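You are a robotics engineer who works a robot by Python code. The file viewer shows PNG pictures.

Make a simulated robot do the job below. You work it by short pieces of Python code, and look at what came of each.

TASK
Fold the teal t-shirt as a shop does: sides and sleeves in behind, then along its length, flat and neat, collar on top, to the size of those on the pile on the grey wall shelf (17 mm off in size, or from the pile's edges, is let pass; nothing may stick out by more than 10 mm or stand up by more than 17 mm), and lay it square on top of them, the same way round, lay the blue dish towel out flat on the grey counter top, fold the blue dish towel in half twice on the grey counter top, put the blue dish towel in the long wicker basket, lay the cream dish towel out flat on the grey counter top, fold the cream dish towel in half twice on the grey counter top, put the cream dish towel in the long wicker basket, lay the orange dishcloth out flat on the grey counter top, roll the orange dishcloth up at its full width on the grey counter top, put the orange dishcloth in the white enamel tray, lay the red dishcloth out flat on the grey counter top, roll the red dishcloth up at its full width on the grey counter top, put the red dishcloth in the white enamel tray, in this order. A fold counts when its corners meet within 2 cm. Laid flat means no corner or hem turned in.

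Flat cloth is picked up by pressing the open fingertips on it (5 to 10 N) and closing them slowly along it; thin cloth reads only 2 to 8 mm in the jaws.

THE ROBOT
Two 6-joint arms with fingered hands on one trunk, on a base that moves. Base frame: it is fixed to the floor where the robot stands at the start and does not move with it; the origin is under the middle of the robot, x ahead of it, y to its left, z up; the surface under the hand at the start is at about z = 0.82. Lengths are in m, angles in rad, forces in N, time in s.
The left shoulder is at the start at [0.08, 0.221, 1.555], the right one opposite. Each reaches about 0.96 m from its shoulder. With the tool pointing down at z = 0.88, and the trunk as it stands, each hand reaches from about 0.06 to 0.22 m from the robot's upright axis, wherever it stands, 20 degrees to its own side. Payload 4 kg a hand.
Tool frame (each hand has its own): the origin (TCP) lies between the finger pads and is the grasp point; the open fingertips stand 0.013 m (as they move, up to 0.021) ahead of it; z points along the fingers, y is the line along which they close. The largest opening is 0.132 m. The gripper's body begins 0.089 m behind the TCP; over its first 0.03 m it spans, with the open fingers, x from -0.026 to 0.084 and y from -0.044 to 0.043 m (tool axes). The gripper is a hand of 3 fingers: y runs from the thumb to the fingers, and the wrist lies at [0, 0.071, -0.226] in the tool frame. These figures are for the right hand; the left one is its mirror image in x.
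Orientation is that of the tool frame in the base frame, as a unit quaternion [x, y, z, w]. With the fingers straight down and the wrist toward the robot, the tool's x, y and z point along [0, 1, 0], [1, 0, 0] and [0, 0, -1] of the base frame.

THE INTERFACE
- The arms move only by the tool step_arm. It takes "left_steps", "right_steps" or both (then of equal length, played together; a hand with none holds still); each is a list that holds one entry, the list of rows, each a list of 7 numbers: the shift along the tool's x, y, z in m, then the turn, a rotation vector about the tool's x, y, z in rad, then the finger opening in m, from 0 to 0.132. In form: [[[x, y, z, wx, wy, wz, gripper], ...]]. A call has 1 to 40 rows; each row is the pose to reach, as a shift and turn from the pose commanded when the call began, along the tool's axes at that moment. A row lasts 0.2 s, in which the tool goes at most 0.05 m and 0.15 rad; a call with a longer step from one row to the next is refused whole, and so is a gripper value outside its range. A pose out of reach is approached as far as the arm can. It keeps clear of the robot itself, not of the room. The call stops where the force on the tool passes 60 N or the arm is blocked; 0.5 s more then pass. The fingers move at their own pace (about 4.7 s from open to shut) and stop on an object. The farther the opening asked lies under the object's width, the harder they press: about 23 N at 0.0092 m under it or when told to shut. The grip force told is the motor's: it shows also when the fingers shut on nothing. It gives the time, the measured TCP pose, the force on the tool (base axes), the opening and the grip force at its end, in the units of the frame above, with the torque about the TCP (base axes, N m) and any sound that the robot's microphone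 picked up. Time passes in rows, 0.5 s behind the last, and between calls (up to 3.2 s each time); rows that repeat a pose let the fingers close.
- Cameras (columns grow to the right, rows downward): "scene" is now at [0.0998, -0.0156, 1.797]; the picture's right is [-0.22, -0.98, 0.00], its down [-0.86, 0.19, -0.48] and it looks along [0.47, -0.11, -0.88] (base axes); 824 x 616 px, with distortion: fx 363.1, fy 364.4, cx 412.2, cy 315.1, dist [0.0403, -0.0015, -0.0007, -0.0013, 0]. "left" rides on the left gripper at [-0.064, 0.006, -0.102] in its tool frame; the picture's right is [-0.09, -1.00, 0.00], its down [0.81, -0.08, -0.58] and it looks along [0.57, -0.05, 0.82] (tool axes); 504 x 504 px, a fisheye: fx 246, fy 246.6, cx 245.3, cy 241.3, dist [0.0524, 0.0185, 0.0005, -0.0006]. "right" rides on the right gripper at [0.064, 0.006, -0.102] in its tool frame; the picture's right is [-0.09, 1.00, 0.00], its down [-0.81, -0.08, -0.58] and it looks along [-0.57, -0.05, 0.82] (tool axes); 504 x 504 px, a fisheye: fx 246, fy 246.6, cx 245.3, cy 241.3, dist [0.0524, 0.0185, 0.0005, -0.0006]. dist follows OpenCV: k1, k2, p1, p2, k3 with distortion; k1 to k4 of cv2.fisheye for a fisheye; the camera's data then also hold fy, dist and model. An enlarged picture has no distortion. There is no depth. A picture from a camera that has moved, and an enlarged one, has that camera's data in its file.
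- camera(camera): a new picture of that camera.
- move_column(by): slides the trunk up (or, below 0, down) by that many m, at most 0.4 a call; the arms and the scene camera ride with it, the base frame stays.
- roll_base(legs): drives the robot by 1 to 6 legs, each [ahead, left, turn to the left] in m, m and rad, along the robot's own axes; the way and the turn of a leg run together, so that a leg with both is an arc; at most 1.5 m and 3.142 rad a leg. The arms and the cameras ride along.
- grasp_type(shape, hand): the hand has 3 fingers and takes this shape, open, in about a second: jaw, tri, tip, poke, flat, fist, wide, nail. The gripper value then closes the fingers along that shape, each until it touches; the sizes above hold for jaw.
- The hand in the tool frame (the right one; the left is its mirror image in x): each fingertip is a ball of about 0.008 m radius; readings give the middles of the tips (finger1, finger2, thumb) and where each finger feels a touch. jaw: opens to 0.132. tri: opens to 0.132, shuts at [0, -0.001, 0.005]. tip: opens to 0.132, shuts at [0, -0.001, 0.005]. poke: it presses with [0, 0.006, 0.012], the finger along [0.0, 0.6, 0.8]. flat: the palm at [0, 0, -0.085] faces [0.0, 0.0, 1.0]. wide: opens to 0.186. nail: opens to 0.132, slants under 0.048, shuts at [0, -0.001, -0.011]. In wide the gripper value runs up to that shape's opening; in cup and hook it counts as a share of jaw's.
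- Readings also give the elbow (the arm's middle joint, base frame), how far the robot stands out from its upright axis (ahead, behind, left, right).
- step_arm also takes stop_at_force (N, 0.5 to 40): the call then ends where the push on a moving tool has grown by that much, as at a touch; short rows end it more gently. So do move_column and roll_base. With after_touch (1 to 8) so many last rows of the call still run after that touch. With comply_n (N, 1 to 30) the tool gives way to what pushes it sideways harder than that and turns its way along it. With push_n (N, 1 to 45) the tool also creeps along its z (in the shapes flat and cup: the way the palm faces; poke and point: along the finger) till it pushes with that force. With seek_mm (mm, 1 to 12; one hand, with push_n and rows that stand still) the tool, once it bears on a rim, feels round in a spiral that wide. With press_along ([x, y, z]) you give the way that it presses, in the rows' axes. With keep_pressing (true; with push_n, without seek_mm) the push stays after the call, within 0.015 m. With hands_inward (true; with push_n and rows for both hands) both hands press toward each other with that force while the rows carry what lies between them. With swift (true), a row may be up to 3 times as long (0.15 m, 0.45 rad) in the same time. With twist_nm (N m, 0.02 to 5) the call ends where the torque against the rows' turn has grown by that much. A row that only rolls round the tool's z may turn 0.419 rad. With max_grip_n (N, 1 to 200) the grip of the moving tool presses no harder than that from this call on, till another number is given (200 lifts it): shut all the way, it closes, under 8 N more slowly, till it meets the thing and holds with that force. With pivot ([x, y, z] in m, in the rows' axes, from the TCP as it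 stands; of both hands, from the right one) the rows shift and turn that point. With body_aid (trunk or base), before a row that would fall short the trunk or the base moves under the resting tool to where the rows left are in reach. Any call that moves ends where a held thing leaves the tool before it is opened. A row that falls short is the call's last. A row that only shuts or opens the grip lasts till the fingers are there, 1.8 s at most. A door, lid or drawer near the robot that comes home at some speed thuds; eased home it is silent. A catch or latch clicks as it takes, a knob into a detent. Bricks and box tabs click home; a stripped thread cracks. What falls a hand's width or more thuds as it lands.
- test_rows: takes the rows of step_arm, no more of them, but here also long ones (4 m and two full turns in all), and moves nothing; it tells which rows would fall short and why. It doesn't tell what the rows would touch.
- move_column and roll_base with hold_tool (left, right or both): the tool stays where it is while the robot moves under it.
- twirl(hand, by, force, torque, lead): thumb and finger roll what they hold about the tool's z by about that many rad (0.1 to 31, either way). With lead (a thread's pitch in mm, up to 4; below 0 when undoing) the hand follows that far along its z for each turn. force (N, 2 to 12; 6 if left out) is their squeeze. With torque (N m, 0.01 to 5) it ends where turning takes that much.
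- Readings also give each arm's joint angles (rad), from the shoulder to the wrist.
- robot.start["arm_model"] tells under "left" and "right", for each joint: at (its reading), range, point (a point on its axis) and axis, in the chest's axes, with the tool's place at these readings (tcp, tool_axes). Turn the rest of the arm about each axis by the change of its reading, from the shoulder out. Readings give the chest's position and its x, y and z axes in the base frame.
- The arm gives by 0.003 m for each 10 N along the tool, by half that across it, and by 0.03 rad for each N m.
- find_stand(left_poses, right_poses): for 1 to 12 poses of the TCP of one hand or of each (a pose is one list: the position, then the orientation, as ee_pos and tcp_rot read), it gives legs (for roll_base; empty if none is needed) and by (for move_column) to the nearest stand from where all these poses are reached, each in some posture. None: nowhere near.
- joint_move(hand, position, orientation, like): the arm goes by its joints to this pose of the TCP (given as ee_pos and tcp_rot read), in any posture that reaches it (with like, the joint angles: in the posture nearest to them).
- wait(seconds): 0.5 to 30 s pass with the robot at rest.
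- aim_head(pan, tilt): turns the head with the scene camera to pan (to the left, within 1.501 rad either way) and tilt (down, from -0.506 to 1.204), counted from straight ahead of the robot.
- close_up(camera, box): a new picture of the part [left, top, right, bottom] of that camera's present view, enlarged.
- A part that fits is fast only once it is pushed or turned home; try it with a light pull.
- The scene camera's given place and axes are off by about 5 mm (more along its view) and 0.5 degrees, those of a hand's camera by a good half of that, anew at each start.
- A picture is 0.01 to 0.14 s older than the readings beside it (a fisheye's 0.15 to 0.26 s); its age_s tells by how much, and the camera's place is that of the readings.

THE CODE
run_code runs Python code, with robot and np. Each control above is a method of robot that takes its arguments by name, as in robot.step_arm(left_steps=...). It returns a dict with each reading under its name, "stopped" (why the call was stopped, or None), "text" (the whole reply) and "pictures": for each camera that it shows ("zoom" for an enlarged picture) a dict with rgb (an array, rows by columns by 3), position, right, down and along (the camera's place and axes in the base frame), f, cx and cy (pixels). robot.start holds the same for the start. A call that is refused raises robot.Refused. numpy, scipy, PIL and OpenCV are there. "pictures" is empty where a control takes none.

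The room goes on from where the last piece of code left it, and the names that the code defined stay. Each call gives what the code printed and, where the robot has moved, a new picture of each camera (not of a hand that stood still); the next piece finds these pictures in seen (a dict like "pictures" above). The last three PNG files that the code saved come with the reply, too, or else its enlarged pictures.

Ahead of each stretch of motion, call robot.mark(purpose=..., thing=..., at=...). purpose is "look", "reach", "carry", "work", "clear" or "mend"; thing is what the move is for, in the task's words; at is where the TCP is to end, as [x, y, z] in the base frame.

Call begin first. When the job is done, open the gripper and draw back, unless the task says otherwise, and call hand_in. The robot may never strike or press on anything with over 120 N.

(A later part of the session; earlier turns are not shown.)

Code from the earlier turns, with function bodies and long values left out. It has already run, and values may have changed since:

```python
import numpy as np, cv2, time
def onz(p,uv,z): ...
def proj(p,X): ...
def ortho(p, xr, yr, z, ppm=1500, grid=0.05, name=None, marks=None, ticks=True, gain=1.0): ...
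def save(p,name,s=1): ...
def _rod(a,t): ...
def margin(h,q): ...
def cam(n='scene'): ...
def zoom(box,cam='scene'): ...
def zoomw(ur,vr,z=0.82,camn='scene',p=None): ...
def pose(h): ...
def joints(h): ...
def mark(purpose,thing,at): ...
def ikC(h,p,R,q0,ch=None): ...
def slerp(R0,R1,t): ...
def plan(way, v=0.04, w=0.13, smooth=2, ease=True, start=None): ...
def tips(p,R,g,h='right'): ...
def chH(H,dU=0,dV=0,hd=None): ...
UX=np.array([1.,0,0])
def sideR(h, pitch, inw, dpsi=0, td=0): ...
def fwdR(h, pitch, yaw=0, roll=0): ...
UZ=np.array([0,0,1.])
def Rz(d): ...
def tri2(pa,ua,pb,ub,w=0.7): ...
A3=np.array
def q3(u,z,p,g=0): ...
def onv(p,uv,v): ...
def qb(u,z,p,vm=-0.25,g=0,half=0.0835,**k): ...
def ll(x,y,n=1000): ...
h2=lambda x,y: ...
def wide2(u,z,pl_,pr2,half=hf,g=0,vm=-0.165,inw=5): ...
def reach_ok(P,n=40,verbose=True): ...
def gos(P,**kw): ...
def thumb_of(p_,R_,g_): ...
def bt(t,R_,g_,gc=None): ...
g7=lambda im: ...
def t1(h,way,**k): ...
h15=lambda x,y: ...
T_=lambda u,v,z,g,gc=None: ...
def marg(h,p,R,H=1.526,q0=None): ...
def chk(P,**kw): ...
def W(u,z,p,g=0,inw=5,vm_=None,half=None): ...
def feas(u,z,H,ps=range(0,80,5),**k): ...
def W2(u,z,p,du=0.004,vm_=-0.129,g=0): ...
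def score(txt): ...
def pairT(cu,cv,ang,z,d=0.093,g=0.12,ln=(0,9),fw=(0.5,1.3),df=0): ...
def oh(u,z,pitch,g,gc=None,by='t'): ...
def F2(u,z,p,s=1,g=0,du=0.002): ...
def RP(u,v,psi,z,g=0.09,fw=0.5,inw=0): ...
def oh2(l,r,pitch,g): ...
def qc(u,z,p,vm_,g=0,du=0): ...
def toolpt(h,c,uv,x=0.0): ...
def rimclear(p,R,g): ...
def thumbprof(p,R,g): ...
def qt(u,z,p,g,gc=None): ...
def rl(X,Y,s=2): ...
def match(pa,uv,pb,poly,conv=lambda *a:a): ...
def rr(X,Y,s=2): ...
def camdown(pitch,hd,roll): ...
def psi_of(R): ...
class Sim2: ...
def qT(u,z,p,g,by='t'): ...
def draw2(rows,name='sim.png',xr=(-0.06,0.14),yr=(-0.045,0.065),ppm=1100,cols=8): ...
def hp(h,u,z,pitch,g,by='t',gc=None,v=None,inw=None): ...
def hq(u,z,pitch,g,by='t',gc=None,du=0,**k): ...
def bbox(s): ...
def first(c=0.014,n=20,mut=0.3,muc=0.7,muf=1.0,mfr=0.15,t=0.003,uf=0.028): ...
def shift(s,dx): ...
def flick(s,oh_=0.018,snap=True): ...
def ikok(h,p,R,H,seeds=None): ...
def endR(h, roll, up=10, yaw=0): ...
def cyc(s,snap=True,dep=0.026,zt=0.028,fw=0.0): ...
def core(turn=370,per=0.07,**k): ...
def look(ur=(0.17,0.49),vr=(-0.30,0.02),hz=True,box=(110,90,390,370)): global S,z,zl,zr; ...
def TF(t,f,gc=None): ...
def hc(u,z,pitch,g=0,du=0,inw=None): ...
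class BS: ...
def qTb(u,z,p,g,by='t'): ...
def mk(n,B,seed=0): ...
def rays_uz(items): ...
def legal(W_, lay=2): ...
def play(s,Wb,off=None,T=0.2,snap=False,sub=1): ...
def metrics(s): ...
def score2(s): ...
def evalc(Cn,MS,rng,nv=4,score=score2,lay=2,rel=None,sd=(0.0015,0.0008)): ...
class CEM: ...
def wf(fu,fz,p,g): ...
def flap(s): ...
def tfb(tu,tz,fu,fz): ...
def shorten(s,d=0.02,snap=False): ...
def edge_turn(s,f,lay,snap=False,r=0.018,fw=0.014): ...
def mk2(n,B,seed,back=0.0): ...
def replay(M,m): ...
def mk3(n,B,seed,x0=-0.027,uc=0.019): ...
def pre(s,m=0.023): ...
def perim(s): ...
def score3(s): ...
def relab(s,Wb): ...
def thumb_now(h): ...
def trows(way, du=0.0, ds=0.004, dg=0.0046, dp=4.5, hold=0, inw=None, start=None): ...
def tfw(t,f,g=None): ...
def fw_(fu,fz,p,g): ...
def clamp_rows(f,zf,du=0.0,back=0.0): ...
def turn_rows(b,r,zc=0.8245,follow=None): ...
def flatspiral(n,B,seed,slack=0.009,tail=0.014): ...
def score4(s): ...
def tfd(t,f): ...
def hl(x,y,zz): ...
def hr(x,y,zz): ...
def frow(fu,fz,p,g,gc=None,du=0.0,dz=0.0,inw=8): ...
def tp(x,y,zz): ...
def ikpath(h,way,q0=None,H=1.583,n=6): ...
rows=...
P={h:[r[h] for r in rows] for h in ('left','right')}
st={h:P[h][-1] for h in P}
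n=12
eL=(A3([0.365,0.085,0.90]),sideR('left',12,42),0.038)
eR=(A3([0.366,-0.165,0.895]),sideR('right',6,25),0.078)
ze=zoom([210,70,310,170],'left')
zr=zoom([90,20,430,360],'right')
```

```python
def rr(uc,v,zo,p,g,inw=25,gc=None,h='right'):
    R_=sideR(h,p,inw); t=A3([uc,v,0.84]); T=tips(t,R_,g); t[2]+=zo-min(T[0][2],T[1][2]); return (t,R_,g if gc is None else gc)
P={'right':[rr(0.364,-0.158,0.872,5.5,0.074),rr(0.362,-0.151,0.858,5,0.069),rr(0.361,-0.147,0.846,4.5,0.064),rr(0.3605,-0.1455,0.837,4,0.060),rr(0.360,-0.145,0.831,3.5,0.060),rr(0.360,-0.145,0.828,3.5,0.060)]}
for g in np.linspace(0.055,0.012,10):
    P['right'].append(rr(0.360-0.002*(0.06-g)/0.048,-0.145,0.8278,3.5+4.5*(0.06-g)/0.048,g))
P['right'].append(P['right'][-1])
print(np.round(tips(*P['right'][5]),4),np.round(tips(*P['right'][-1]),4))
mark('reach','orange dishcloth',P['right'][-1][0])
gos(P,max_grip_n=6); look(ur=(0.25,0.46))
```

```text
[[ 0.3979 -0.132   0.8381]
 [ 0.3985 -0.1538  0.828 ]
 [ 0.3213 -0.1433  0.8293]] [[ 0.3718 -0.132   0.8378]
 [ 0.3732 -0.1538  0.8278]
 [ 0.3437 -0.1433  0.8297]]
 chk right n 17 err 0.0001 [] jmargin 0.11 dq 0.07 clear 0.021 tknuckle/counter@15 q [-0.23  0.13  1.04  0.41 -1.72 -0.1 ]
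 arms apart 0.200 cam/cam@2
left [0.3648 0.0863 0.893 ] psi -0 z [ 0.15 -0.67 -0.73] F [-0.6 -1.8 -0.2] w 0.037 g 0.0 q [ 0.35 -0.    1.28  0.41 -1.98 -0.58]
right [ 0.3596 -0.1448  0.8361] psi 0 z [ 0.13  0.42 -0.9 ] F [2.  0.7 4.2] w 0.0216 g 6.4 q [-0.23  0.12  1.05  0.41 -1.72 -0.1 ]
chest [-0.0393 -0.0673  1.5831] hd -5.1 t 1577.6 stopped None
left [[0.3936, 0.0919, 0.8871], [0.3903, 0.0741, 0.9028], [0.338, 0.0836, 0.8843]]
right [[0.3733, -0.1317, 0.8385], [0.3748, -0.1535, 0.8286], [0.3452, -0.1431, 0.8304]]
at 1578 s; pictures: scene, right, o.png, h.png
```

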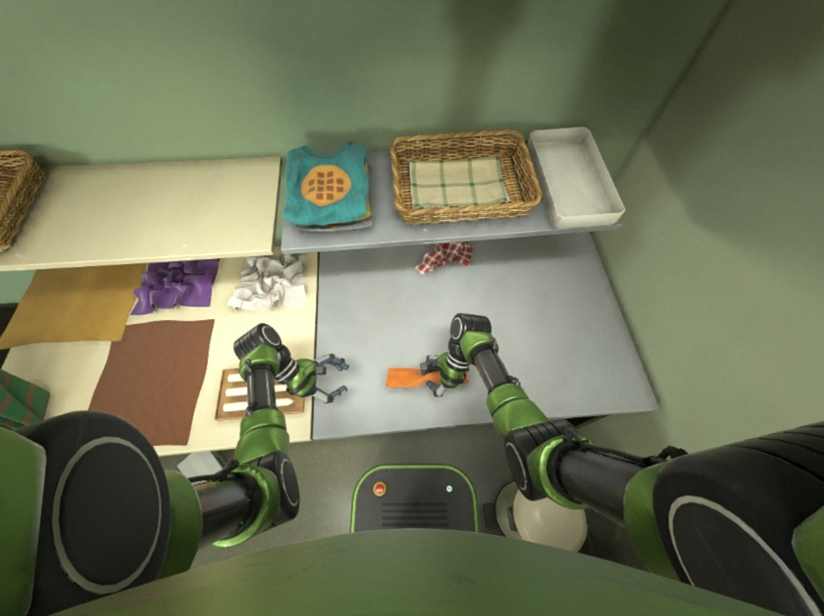

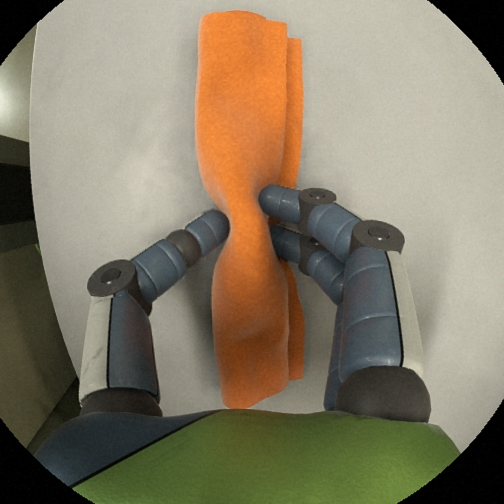

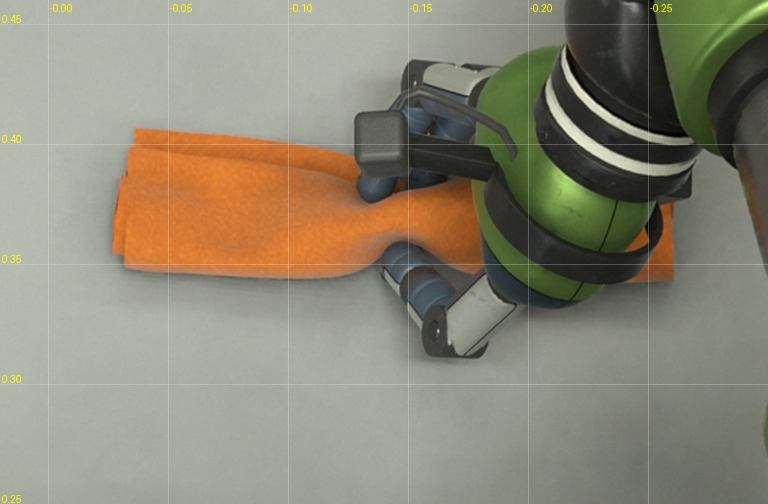

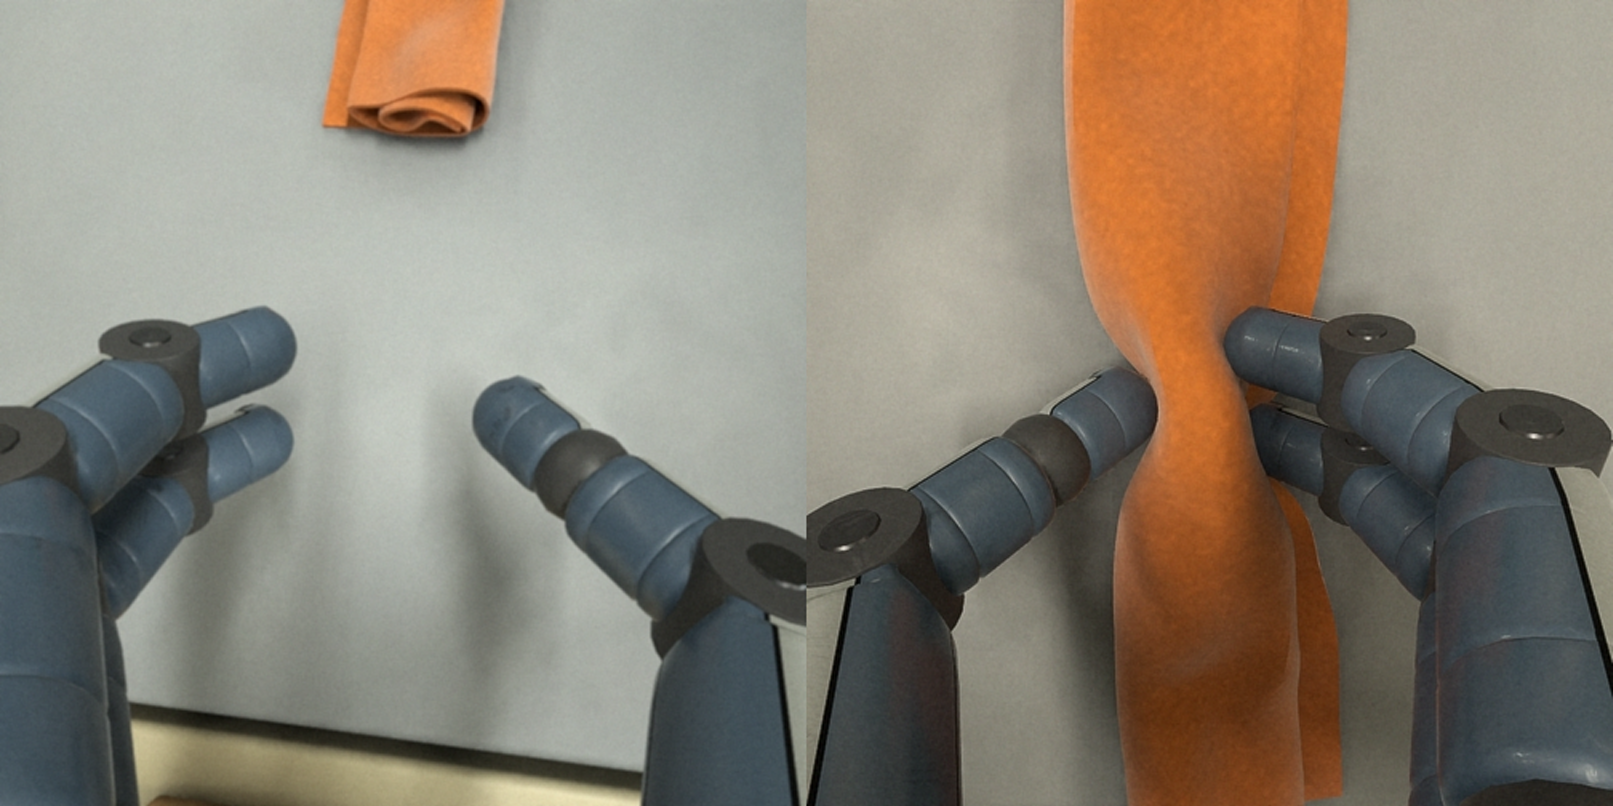

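```python
g=0.012
wayA=[((0.3596,-0.146,0.86),sideR('right',8,25),g),((0.36,-0.165,0.92),Rz(-8)@sideR('right',8,27),g),((0.36,-0.24,1.02),Rz(-35)@sideR('right',8,33),g)]
wayB=[((0.385,-0.36,1.17),fwdR('right',42,22),g),((0.46,-0.46,1.30),fwdR('right',44,6),g),((0.62,-0.52,1.325),fwdR('right',37),g),((0.715,-0.535,1.27),fwdR('right',27),g)]
Pall=plan({'right':wayA+wayB},v=0.025,w=0.09); print(chk(Pall))
for i,x in enumerate(ikpath('right',[(w[0],w[1]) for w in wayA+wayB])): print(x)
```

```text
chk right n 37 err 0.0460 [7, 8, 9, 10, 11, 12, 13, 14, 15, 16, 17, 18, 19, 20, 21, 22, 23, 24, 25, 26, 27] jmargin 0.00 dq 0.17 clear 0.028 tknuckle/counter@0 q [ 0.39  0.99  0.87  0.84 -1.76  1.13]
 arms apart 0.200 cam/cam@0

(0.0, 0.21, [-0.23, 0.1, 0.0, 1.16, 0.42, -1.8, -0.07])
(0.0, 0.06, [-0.15, -0.0, 0.0, 1.45, 0.5, -1.95, 0.06])
(0.0114, 0.0, [0.14, -0.17, 0.0, 1.88, 0.72, -2.01, 0.36])
(0.0426, 0.0, [0.55, -0.1, 0.0, 2.18, 1.13, -2.01, 0.89])
(0.0244, 0.0, [0.62, 0.26, 0.0, 2.16, 1.24, -2.01, 1.31])
(0.0, 0.07, [0.48, 0.68, 0.0, 1.58, 1.01, -1.93, 1.31])
(0.0, 0.25, [0.39, 0.99, 0.0, 0.87, 0.84, -1.76, 1.13])
at 1578 s; pictures: none, as the robot has not moved
```

```python
wayA=[((0.361,-0.147,0.86),sideR('right',9,25),g),((0.375,-0.17,0.92),Rz(-9)@sideR('right',12,28),g),((0.395,-0.26,1.02),Rz(-42)@sideR('right',12,39),g)]
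wayB=[((0.42,-0.38,1.17),fwdR('right',54,20),g),((0.48,-0.47,1.30),fwdR('right',55,6),g),((0.62,-0.52,1.32),fwdR('right',40),g),((0.715,-0.535,1.27),fwdR('right',27),g)]
Pall=plan({'right':wayA+wayB},v=0.025,w=0.09); print(chk(Pall))
for i,x in enumerate(ikpath('right',[(w[0],w[1]) for w in wayA+wayB])): print(x)
if '[]' in chk(Pall):
    P=plan({'right':wayA},v=0.02,w=0.09)
    mark('carry','orange dishcloth',(0.715,-0.54,1.2))
    gos(P,max_grip_n=6)
    z=zoomw((0.25,0.6),(-0.42,-0.1),) if False else zoom([380,230,580,430],'scene'); save(z['rgb'],'s.png',1.2)
```

```text
chk right n 37 err 0.0001 [] jmargin 0.01 dq 0.18 clear 0.028 tknuckle/counter@0 q [ 0.39  0.99  0.87  0.84 -1.76  1.13]
 arms apart 0.200 cam/cam@0

(0.0, 0.22, [-0.22, 0.09, 0.0, 1.17, 0.41, -1.79, -0.08])
(0.0, 0.12, [-0.13, -0.01, 0.0, 1.46, 0.49, -1.89, 0.02])
(0.0, 0.1, [0.21, -0.16, 0.0, 1.84, 0.76, -1.91, 0.3])
(0.0, 0.02, [0.61, -0.09, 0.0, 2.06, 1.21, -1.98, 0.69])
(0.0, 0.08, [0.66, 0.21, 0.0, 2.11, 1.27, -1.93, 1.1])
(0.0, 0.11, [0.49, 0.65, 0.0, 1.6, 1.02, -1.9, 1.27])
(0.0001, 0.25, [0.39, 0.99, 0.0, 0.87, 0.84, -1.76, 1.13])
 chk right n 14 err 0.0000 [] jmargin 0.09 dq 0.10 clear 0.026 tknuckle/counter@0 q [ 0.21 -0.16  1.84  0.76 -1.91  0.3 ]
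 arms apart 0.200 cam/cam@0
left [0.3646 0.0861 0.8932] psi -0 z [ 0.15 -0.67 -0.73] F [-0.5 -2.2 -0.4] w 0.037 g 0.0 q [ 0.35 -0.    1.28  0.41 -1.98 -0.58]
right [ 0.3934 -0.2609  1.0187] psi -42 z [ 0.54  0.36 -0.76] F [0.4 1.  0.1] w 0.0146 g 3.0 q [ 0.21 -0.17  1.85  0.76 -1.91  0.29]
chest [-0.0399 -0.0677  1.5831] hd -5.1 t 1581.0 stopped None
at 1581 s; pictures: scene, right, s.png
```

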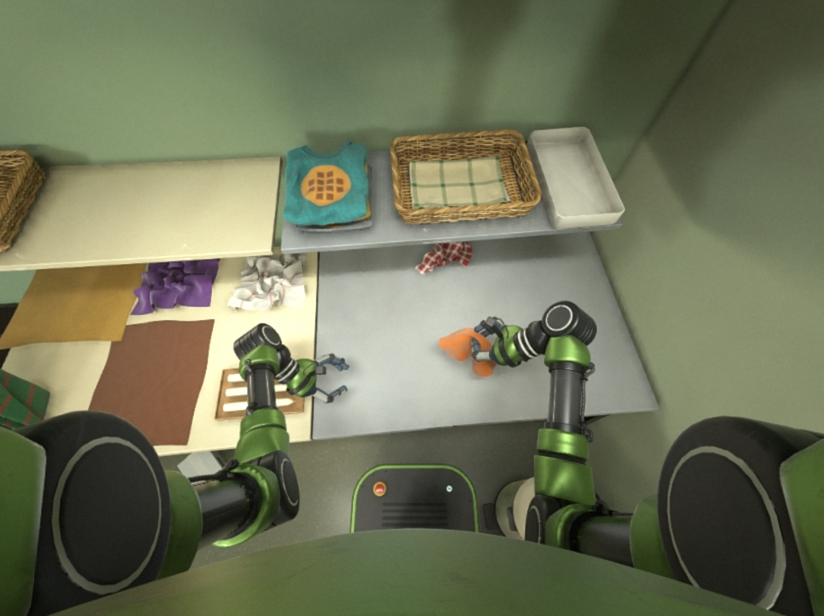

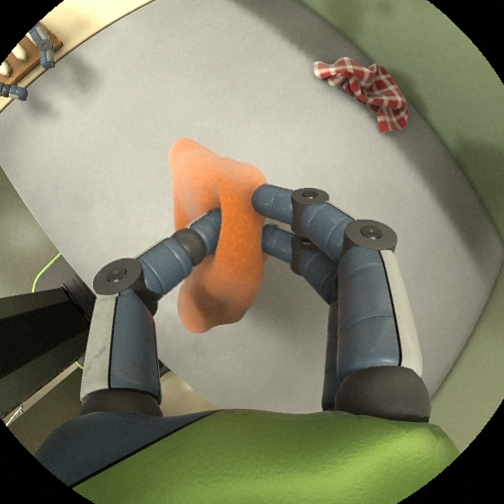

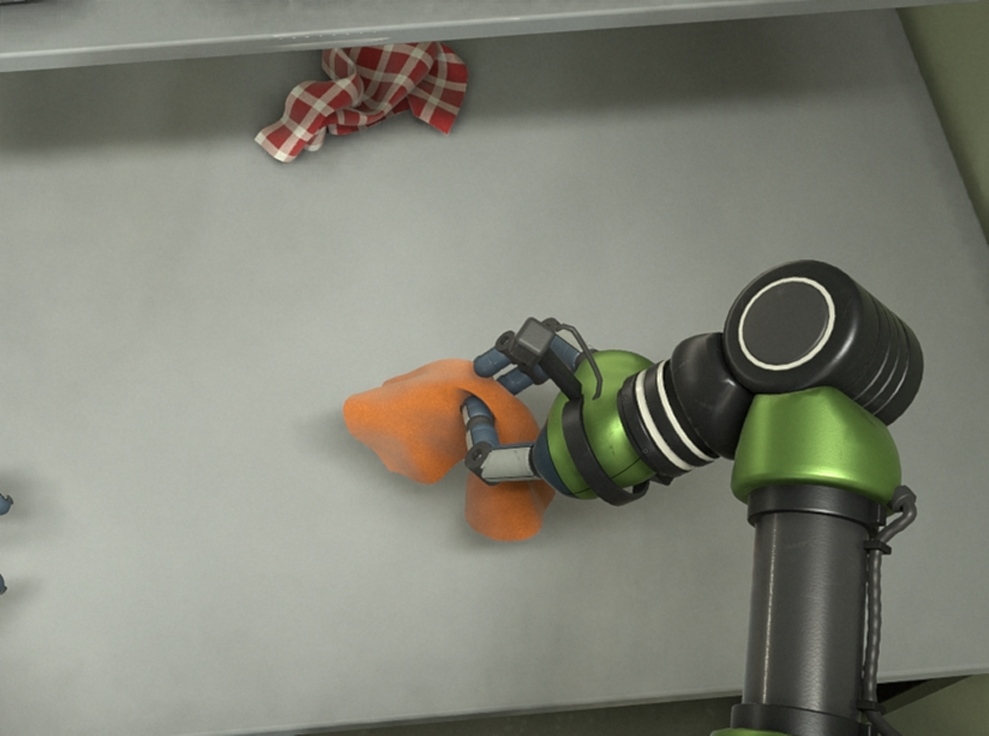

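```python
cl=cam('left'); save(cl['rgb'],'l.png',1.6)
z=zoom([425,305,525,395],'scene'); save(z['rgb'],'s.png',1.2)
zr=zoom([130,110,370,350],'right'); save(zr['rgb'],'r.png',1.6)
print(proj(cl,A3([0.393,-0.26,1.0])))
```

```text
[ 224.0999 -162.1393]
at 1582 s; pictures: l.png, s.png, r.png
```

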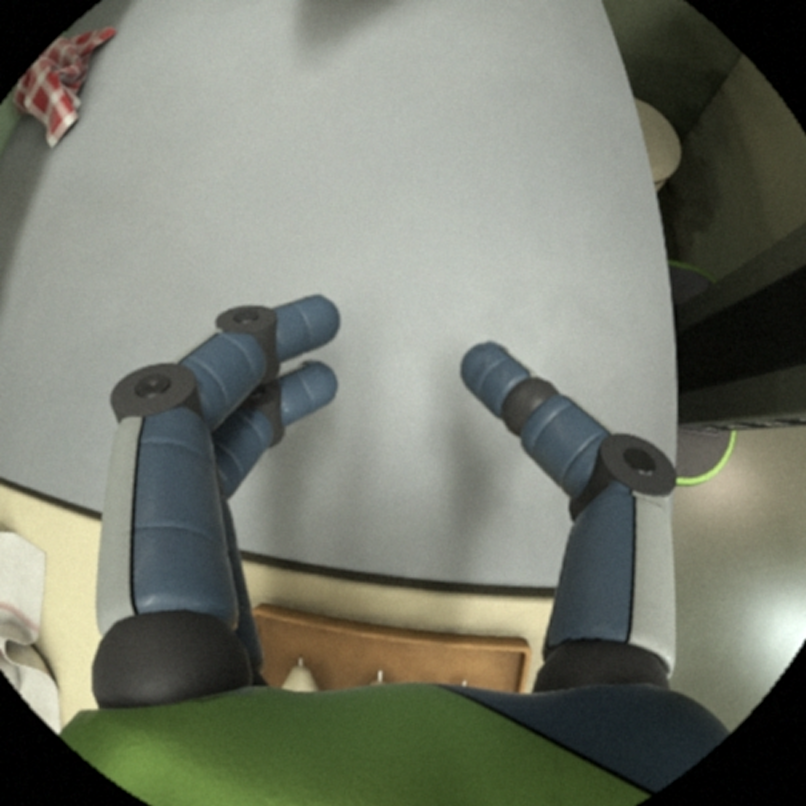

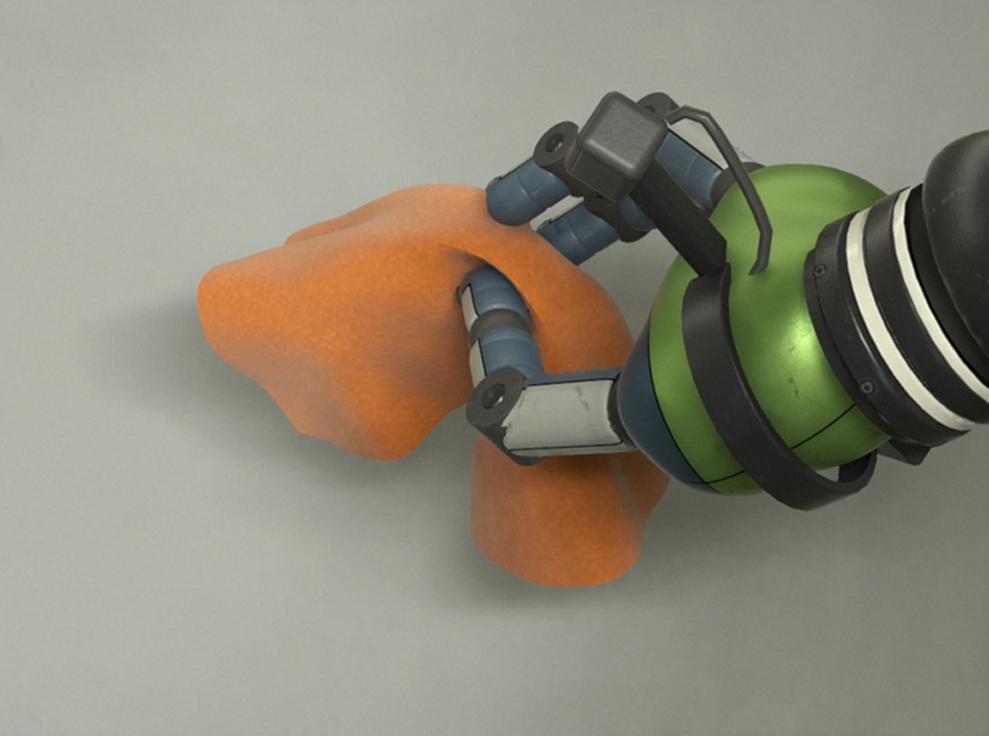

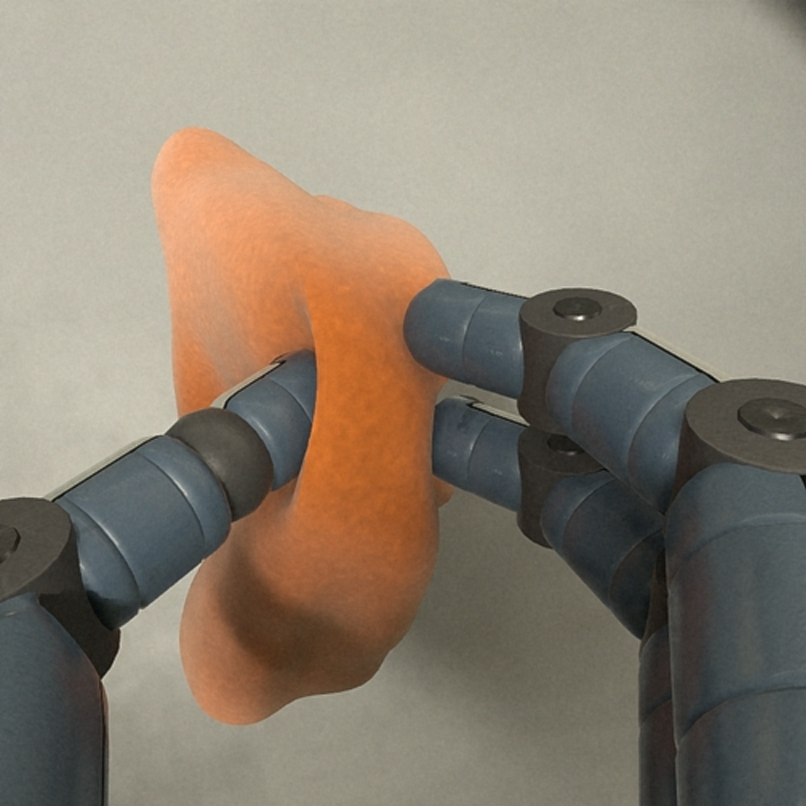

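```python
p,R=pose('right'); print(p)
ax=R[:,2].copy(); ax[2]=0; ax/=np.linalg.norm(ax); sd=np.cross(UZ,ax)
def T2(a,b):
    r=tri2(zr,(a[0]/1.6,a[1]/1.6),z,(b[0]/1.2,b[1]/1.2)); X=A3(r[0]) if isinstance(r,tuple) else A3(r); d=X-p
    print(np.round(X,3),r[1] if isinstance(r,tuple) else '','fwd %.3f left %.3f up %.3f'%(d@ax,d@sd,d[2]))
T2((185,135),(203,290)); T2((320,196),(288,242)); T2((225,715),(540,580)); T2((372,675),(636,555)); T2((200,690),(490,555))
print('pitch',np.degrees(np.arccos(-R[2,2])),'y axis',R[:,1])
```

```text
[ 0.3934 -0.2609  1.0187]
[ 0.419 -0.177  0.959] 0.001658026212742408 fwd 0.068 left 0.055 up -0.060
[ 0.438 -0.208  0.947] 0.002542932028371921 fwd 0.066 left 0.019 up -0.072
[ 0.322 -0.283  0.943] 0.018661894630357088 fwd -0.072 left 0.021 up -0.076
[ 0.349 -0.325  0.877] 0.010061166858509673 fwd -0.072 left -0.028 up -0.142
[ 0.326 -0.271  0.955] 0.02478853332516344 fwd -0.062 left 0.029 up -0.063
pitch 40.54097638345663 y axis [ 0.7297 -0.6507  0.2102]
at 1582 s; pictures: none, as the robot has not moved
```

```python
def trR(p,roll=0,yaw=0):
    # tool pitched forward along U; roll>0 raises the fingers' (right) side
    return Rz(yaw)@_rod(UX,np.radians(-roll))@fwdR('right',p)
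print(np.round(trR(40,15)[:,1],2))
wayB=[((0.425,-0.38,1.17),fwdR('right',56,20),g),((0.48,-0.47,1.315),trR(57,4,6),g),((0.60,-0.535,1.35),trR(49,8),g),((0.672,-0.548,1.33),trR(45,8),g),((0.678,-0.55,1.295),trR(45,8),g)]
P=plan({'right':wayB},v=0.025,w=0.09); print(chk(P)); print(np.round([x[0] for x in P['right']][-12:],3).tolist())
if '[]' in chk(P):
    gos(P,max_grip_n=6)
    z=zoom([490,90,660,260],'scene'); save(z['rgb'],'s.png',1.2)
```

```text
[ 0.   -0.97  0.26]
 chk right n 28 err 0.0001 [] jmargin 0.03 dq 0.10 clear 0.080 tknuckle/tray@27 q [ 0.45  0.71  1.39  0.88 -1.74  1.  ]
 arms apart 0.312 upper/upper@0

[[0.491, -0.475, 1.316], [0.51, -0.486, 1.324], [0.531, -0.498, 1.33], [0.552, -0.509, 1.336], [0.572, -0.52, 1.342], [0.593, -0.53, 1.346], [0.615, -0.537, 1.345], [0.638, -0.542, 1.34], [0.659, -0.546, 1.332], [0.672, -0.548, 1.317], [0.677, -0.55, 1.301], [0.678, -0.55, 1.295]]
 chk right n 28 err 0.0001 [] jmargin 0.03 dq 0.10 clear 0.080 tknuckle/tray@27 q [ 0.45  0.71  1.39  0.88 -1.74  1.  ]
 arms apart 0.312 upper/upper@0
left [0.3646 0.0854 0.8932] psi -0 z [ 0.15 -0.67 -0.73] F [-0.3 -1.9 -0.4] w 0.037 g 0.1 q [ 0.35 -0.01  1.29  0.4  -1.98 -0.58]
right [ 0.6767 -0.5527  1.2933] psi -90 z [ 0.71 -0.1  -0.7 ] F [-0.5  1.4 -1.7] w 0.0093 g 0.7 q [ 0.46  0.7   1.42  0.89 -1.75  1.01]
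chest [-0.0383 -0.0689  1.5831] hd -5.1 t 1588.3 stopped None
at 1589 s; pictures: scene, right, s.png
```

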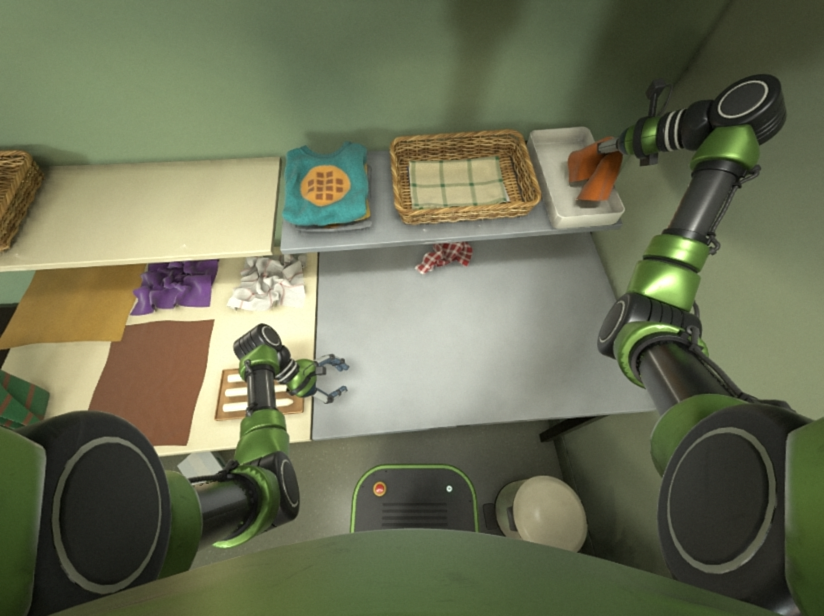

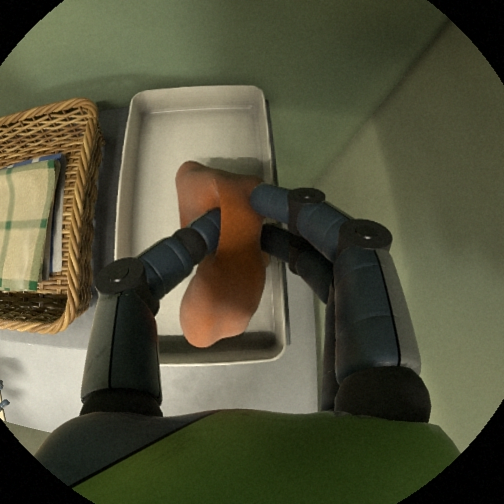

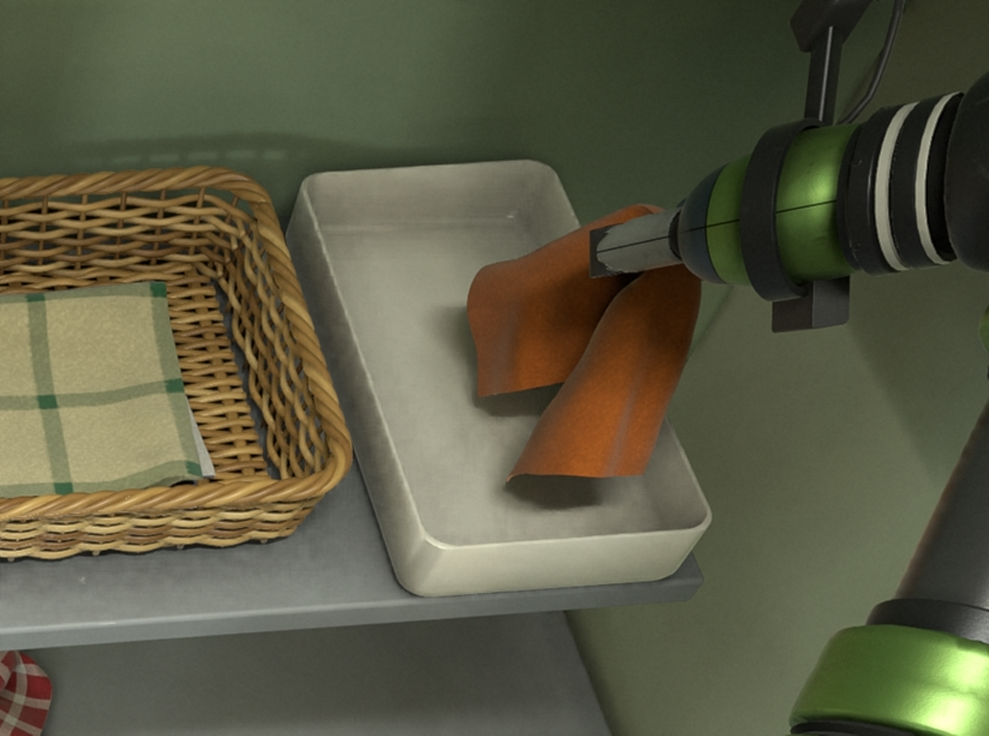

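```python
z=zoom([560,120,650,210],'scene'); save(z['rgb'],'s.png',1.3)
zr=zoom([120,130,360,370],'right'); save(np.clip(zr['rgb'].astype(float)*1.6,0,255).astype(np.uint8),'r.png',2)
print(z['rgb'].shape)
```

```text
(613, 824, 3)
at 1589 s; pictures: s.png, r.png
```

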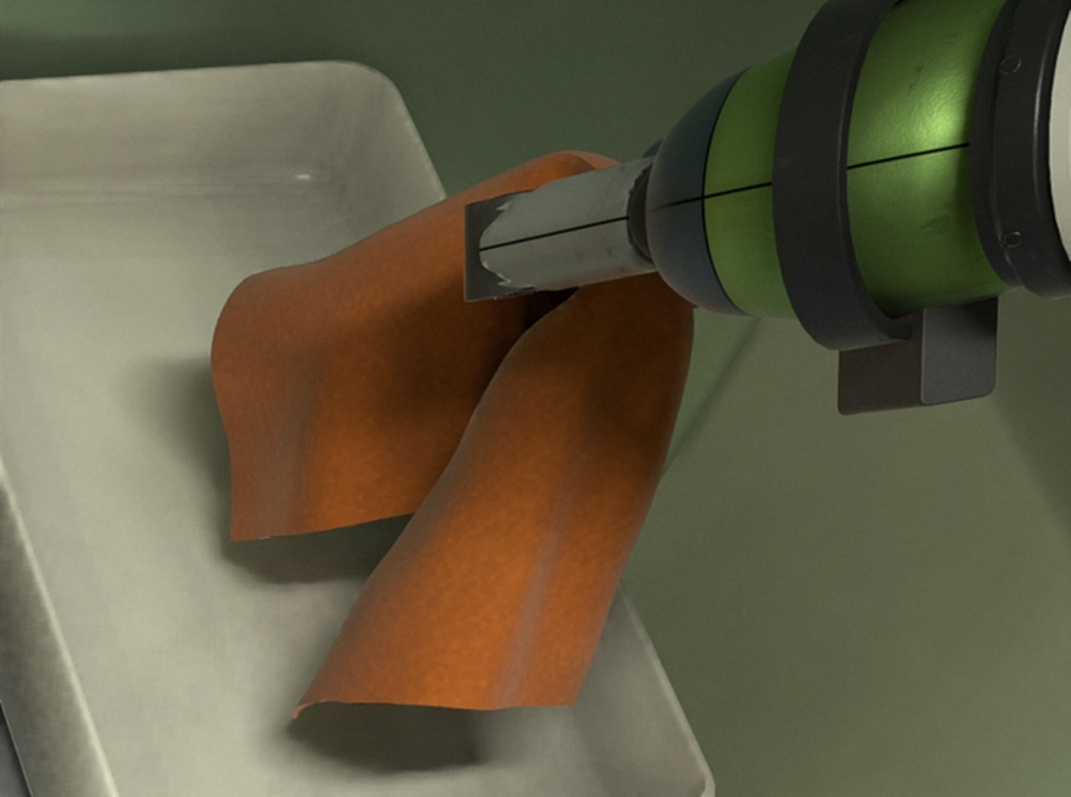

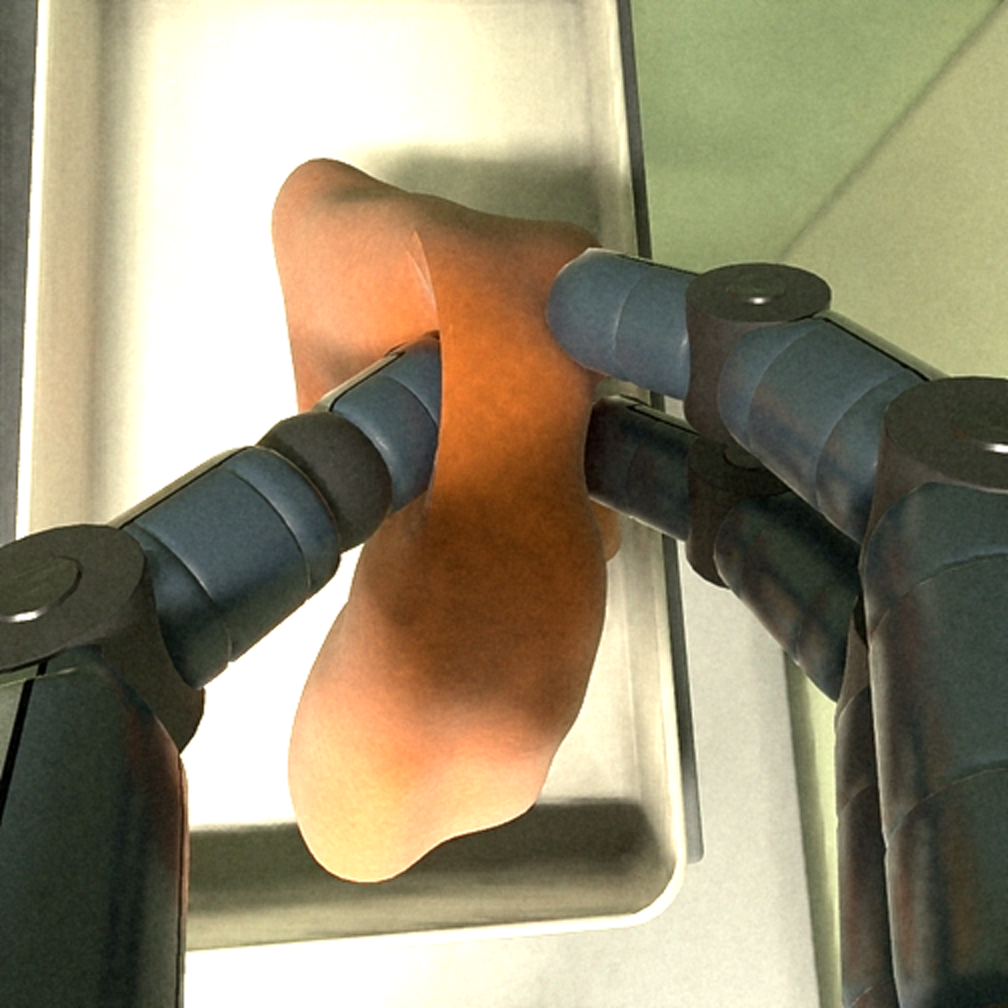

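```python
def T2(a,b):
    r=tri2(zr,(a[0]/2,a[1]/2),z,(b[0]/1.3,b[1]/1.3)); print(np.round(r[0],3),round(r[1],4))
T2((320,160),(243,282)); T2((275,205),(212,350)); T2((297,405),(233,540))
T2((375,880),(498,708)); T2((535,805),(573,705)); T2((300,820),(400,705))
for nm,uv in (('nearflap',(295,718)),('farflap',(233,540)),('near end',(498,708)),('near end r',(573,705))):
    print(nm,[np.round(onz(z,(uv[0]/1.3,uv[1]/1.3),zz),3).tolist() for zz in (1.175,1.19,1.205,1.22,1.235)])
print('shadow near',np.round(onz(z,(290/1.3,730/1.3),1.173),3),np.round(onz(z,(470/1.3,760/1.3),1.173),3),'shadow far',np.round(onz(z,(235/1.3,565/1.3),1.173),3))
c=cam('right'); 
zz=zoom([90,60,330,400],'right')
print('tray by hand cam')
ortho(zz,(0.56,0.89),(-0.62,-0.41),1.21,ppm=2400,name='o.png')
```

```text
[ 0.753 -0.516  1.226] 0.0052
[ 0.745 -0.505  1.217] 0.0023
[ 0.703 -0.506  1.193] 0.0061
[ 0.602 -0.525  1.232] 0.0067
[ 0.611 -0.556  1.219] 0.0026
[ 0.612 -0.51   1.223] 0.0047
nearflap [[0.653, -0.518, 1.175], [0.639, -0.508, 1.19], [0.625, -0.498, 1.205], [0.611, -0.488, 1.22], [0.597, -0.477, 1.235]]
farflap [[0.718, -0.52, 1.175], [0.702, -0.51, 1.19], [0.687, -0.5, 1.205], [0.672, -0.49, 1.22], [0.656, -0.479, 1.235]]
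near end [[0.651, -0.573, 1.175], [0.637, -0.561, 1.19], [0.624, -0.55, 1.205], [0.61, -0.538, 1.22], [0.596, -0.527, 1.235]]
near end r [[0.65, -0.593, 1.175], [0.637, -0.581, 1.19], [0.623, -0.569, 1.205], [0.609, -0.557, 1.22], [0.595, -0.545, 1.235]]
shadow near [ 0.65  -0.517  1.173] [ 0.636 -0.561  1.173] shadow far [ 0.71  -0.52   1.173]
tray by hand cam
at 1589 s; pictures: o.png
```

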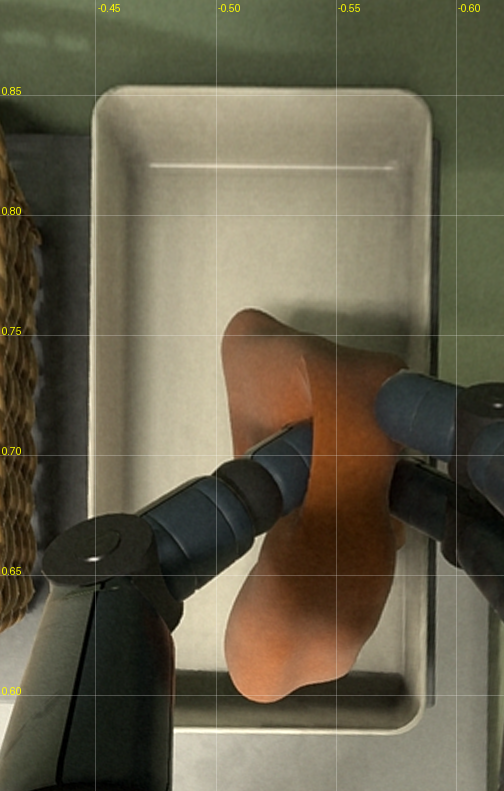

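```python
way=[((0.703,-0.562,1.290),trR(45,8),g),((0.713,-0.556,1.276),trR(44,8),g),((0.716,-0.534,1.257),trR(41,5),g),((0.718,-0.517,1.235),trR(36,2),g)]
P=plan({'right':way},v=0.009,w=0.05); print(chk(P))
gos(P,max_grip_n=6)
z=zoom([520,110,650,240],'scene'); save(z['rgb'],'s.png',1.3)
zr=zoom([90,40,400,400],'right'); save(zr['rgb'],'r.png',1.8)
```

```text
chk right n 14 err 0.0001 [] jmargin 0.27 dq 0.04 clear 0.026 fknuckle/tray@13 q [ 0.38  0.81  1.07  0.86 -1.65  1.04]
 arms apart 0.312 upper/upper@13

 chk right n 14 err 0.0001 [] jmargin 0.27 dq 0.04 clear 0.026 fknuckle/tray@13 q [ 0.38  0.81  1.07  0.86 -1.65  1.04]
 arms apart 0.312 upper/upper@13
left [0.3646 0.0855 0.8932] psi -0 z [ 0.15 -0.67 -0.73] F [-0.3 -1.7 -0.3] w 0.037 g 0.1 q [ 0.35 -0.01  1.29  0.4  -1.98 -0.58]
right [ 0.7181 -0.5171  1.2359] psi -90 z [ 0.59 -0.03 -0.81] F [-1.   1.3 -0.4] w 0.0093 g 1.0 q [ 0.38  0.8   1.1   0.87 -1.66  1.04]
chest [-0.0379 -0.0687  1.5831] hd -5.1 t 1592.5 stopped None
at 1592 s; pictures: scene, right, s.png, r.png
```

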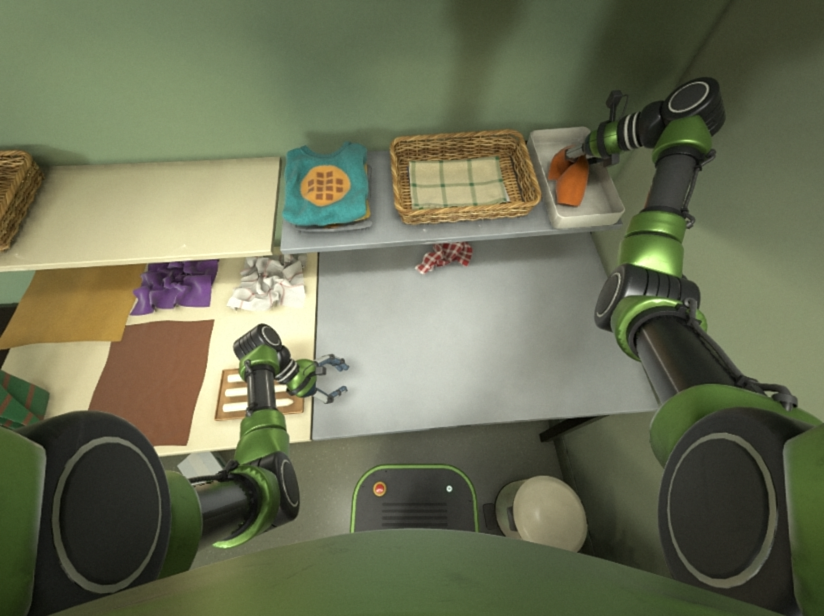

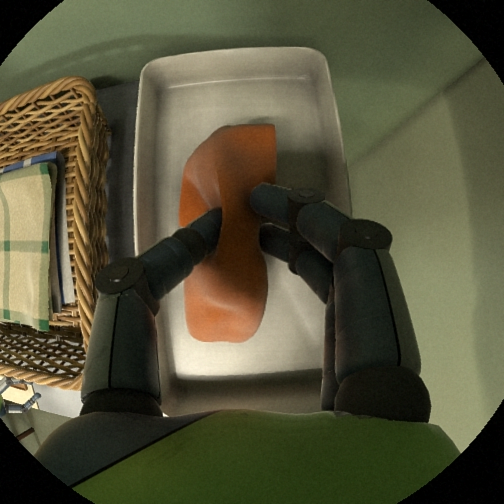

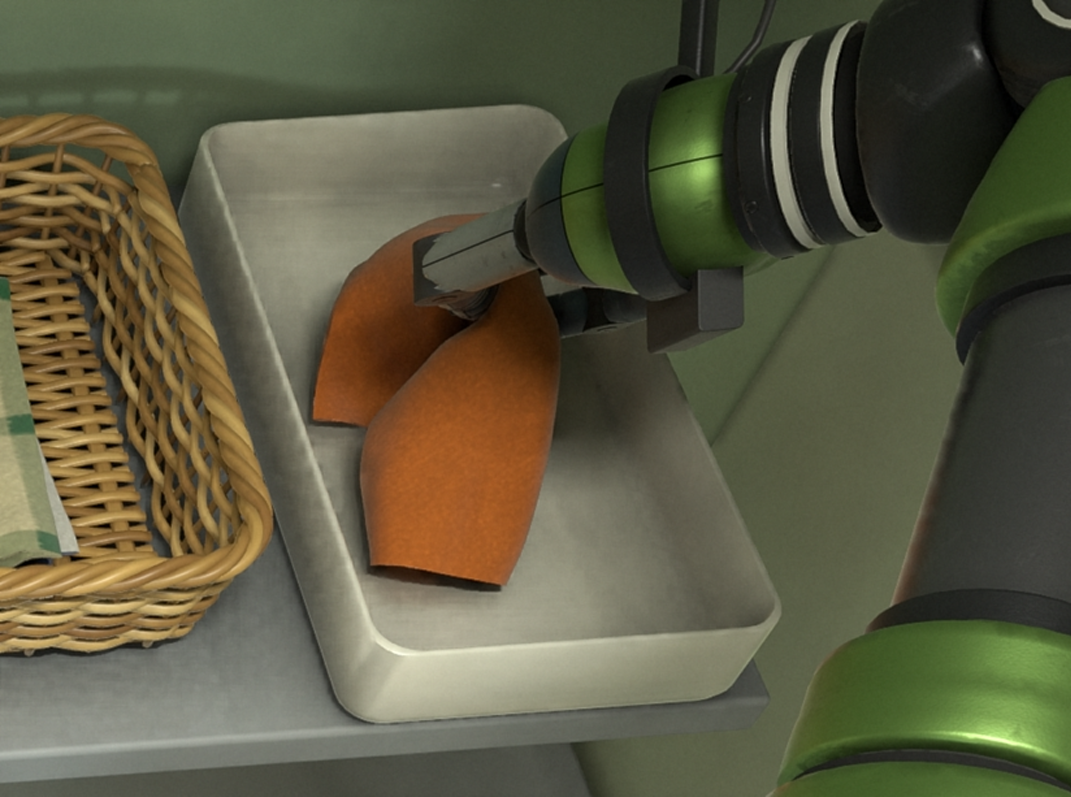

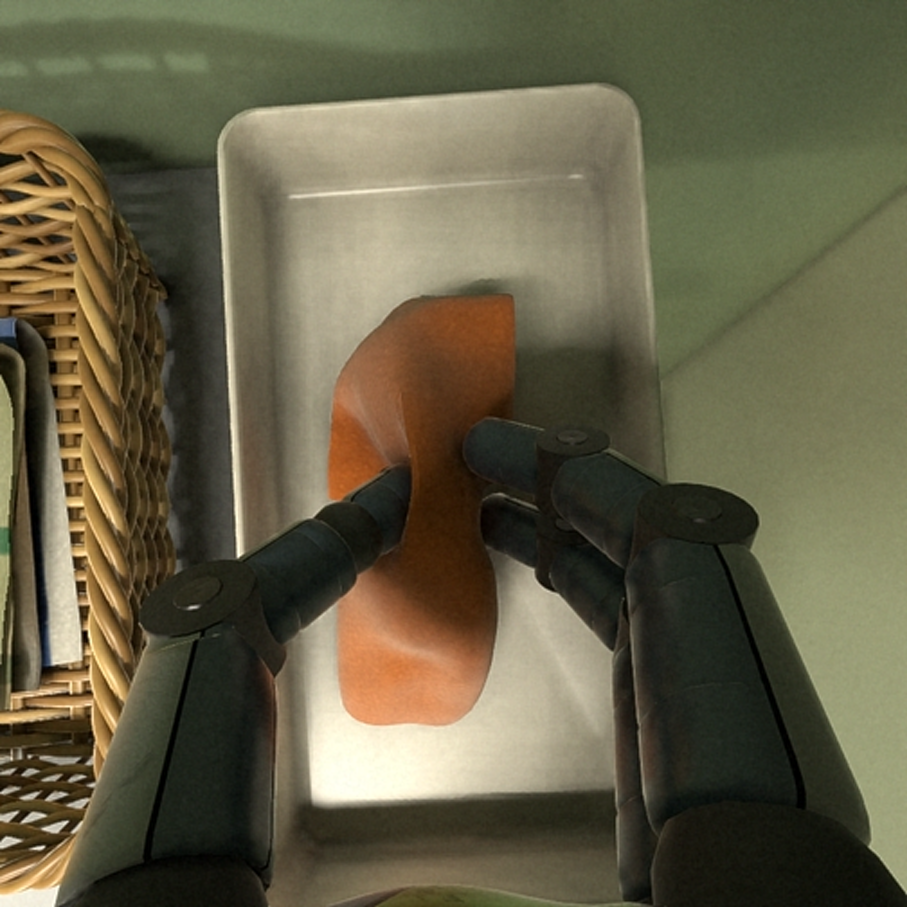

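```python
z=zoom([535,135,605,215],'scene'); save(np.clip(z['rgb'].astype(float)*1.35,0,255).astype(np.uint8),'s.png',1.4)
zr=zoom([140,100,320,300],'right'); save(np.clip(zr['rgb'].astype(float)*1.7,0,255).astype(np.uint8),'r.png',2)
```

```text
at 1592 s; pictures: s.png, r.png
```

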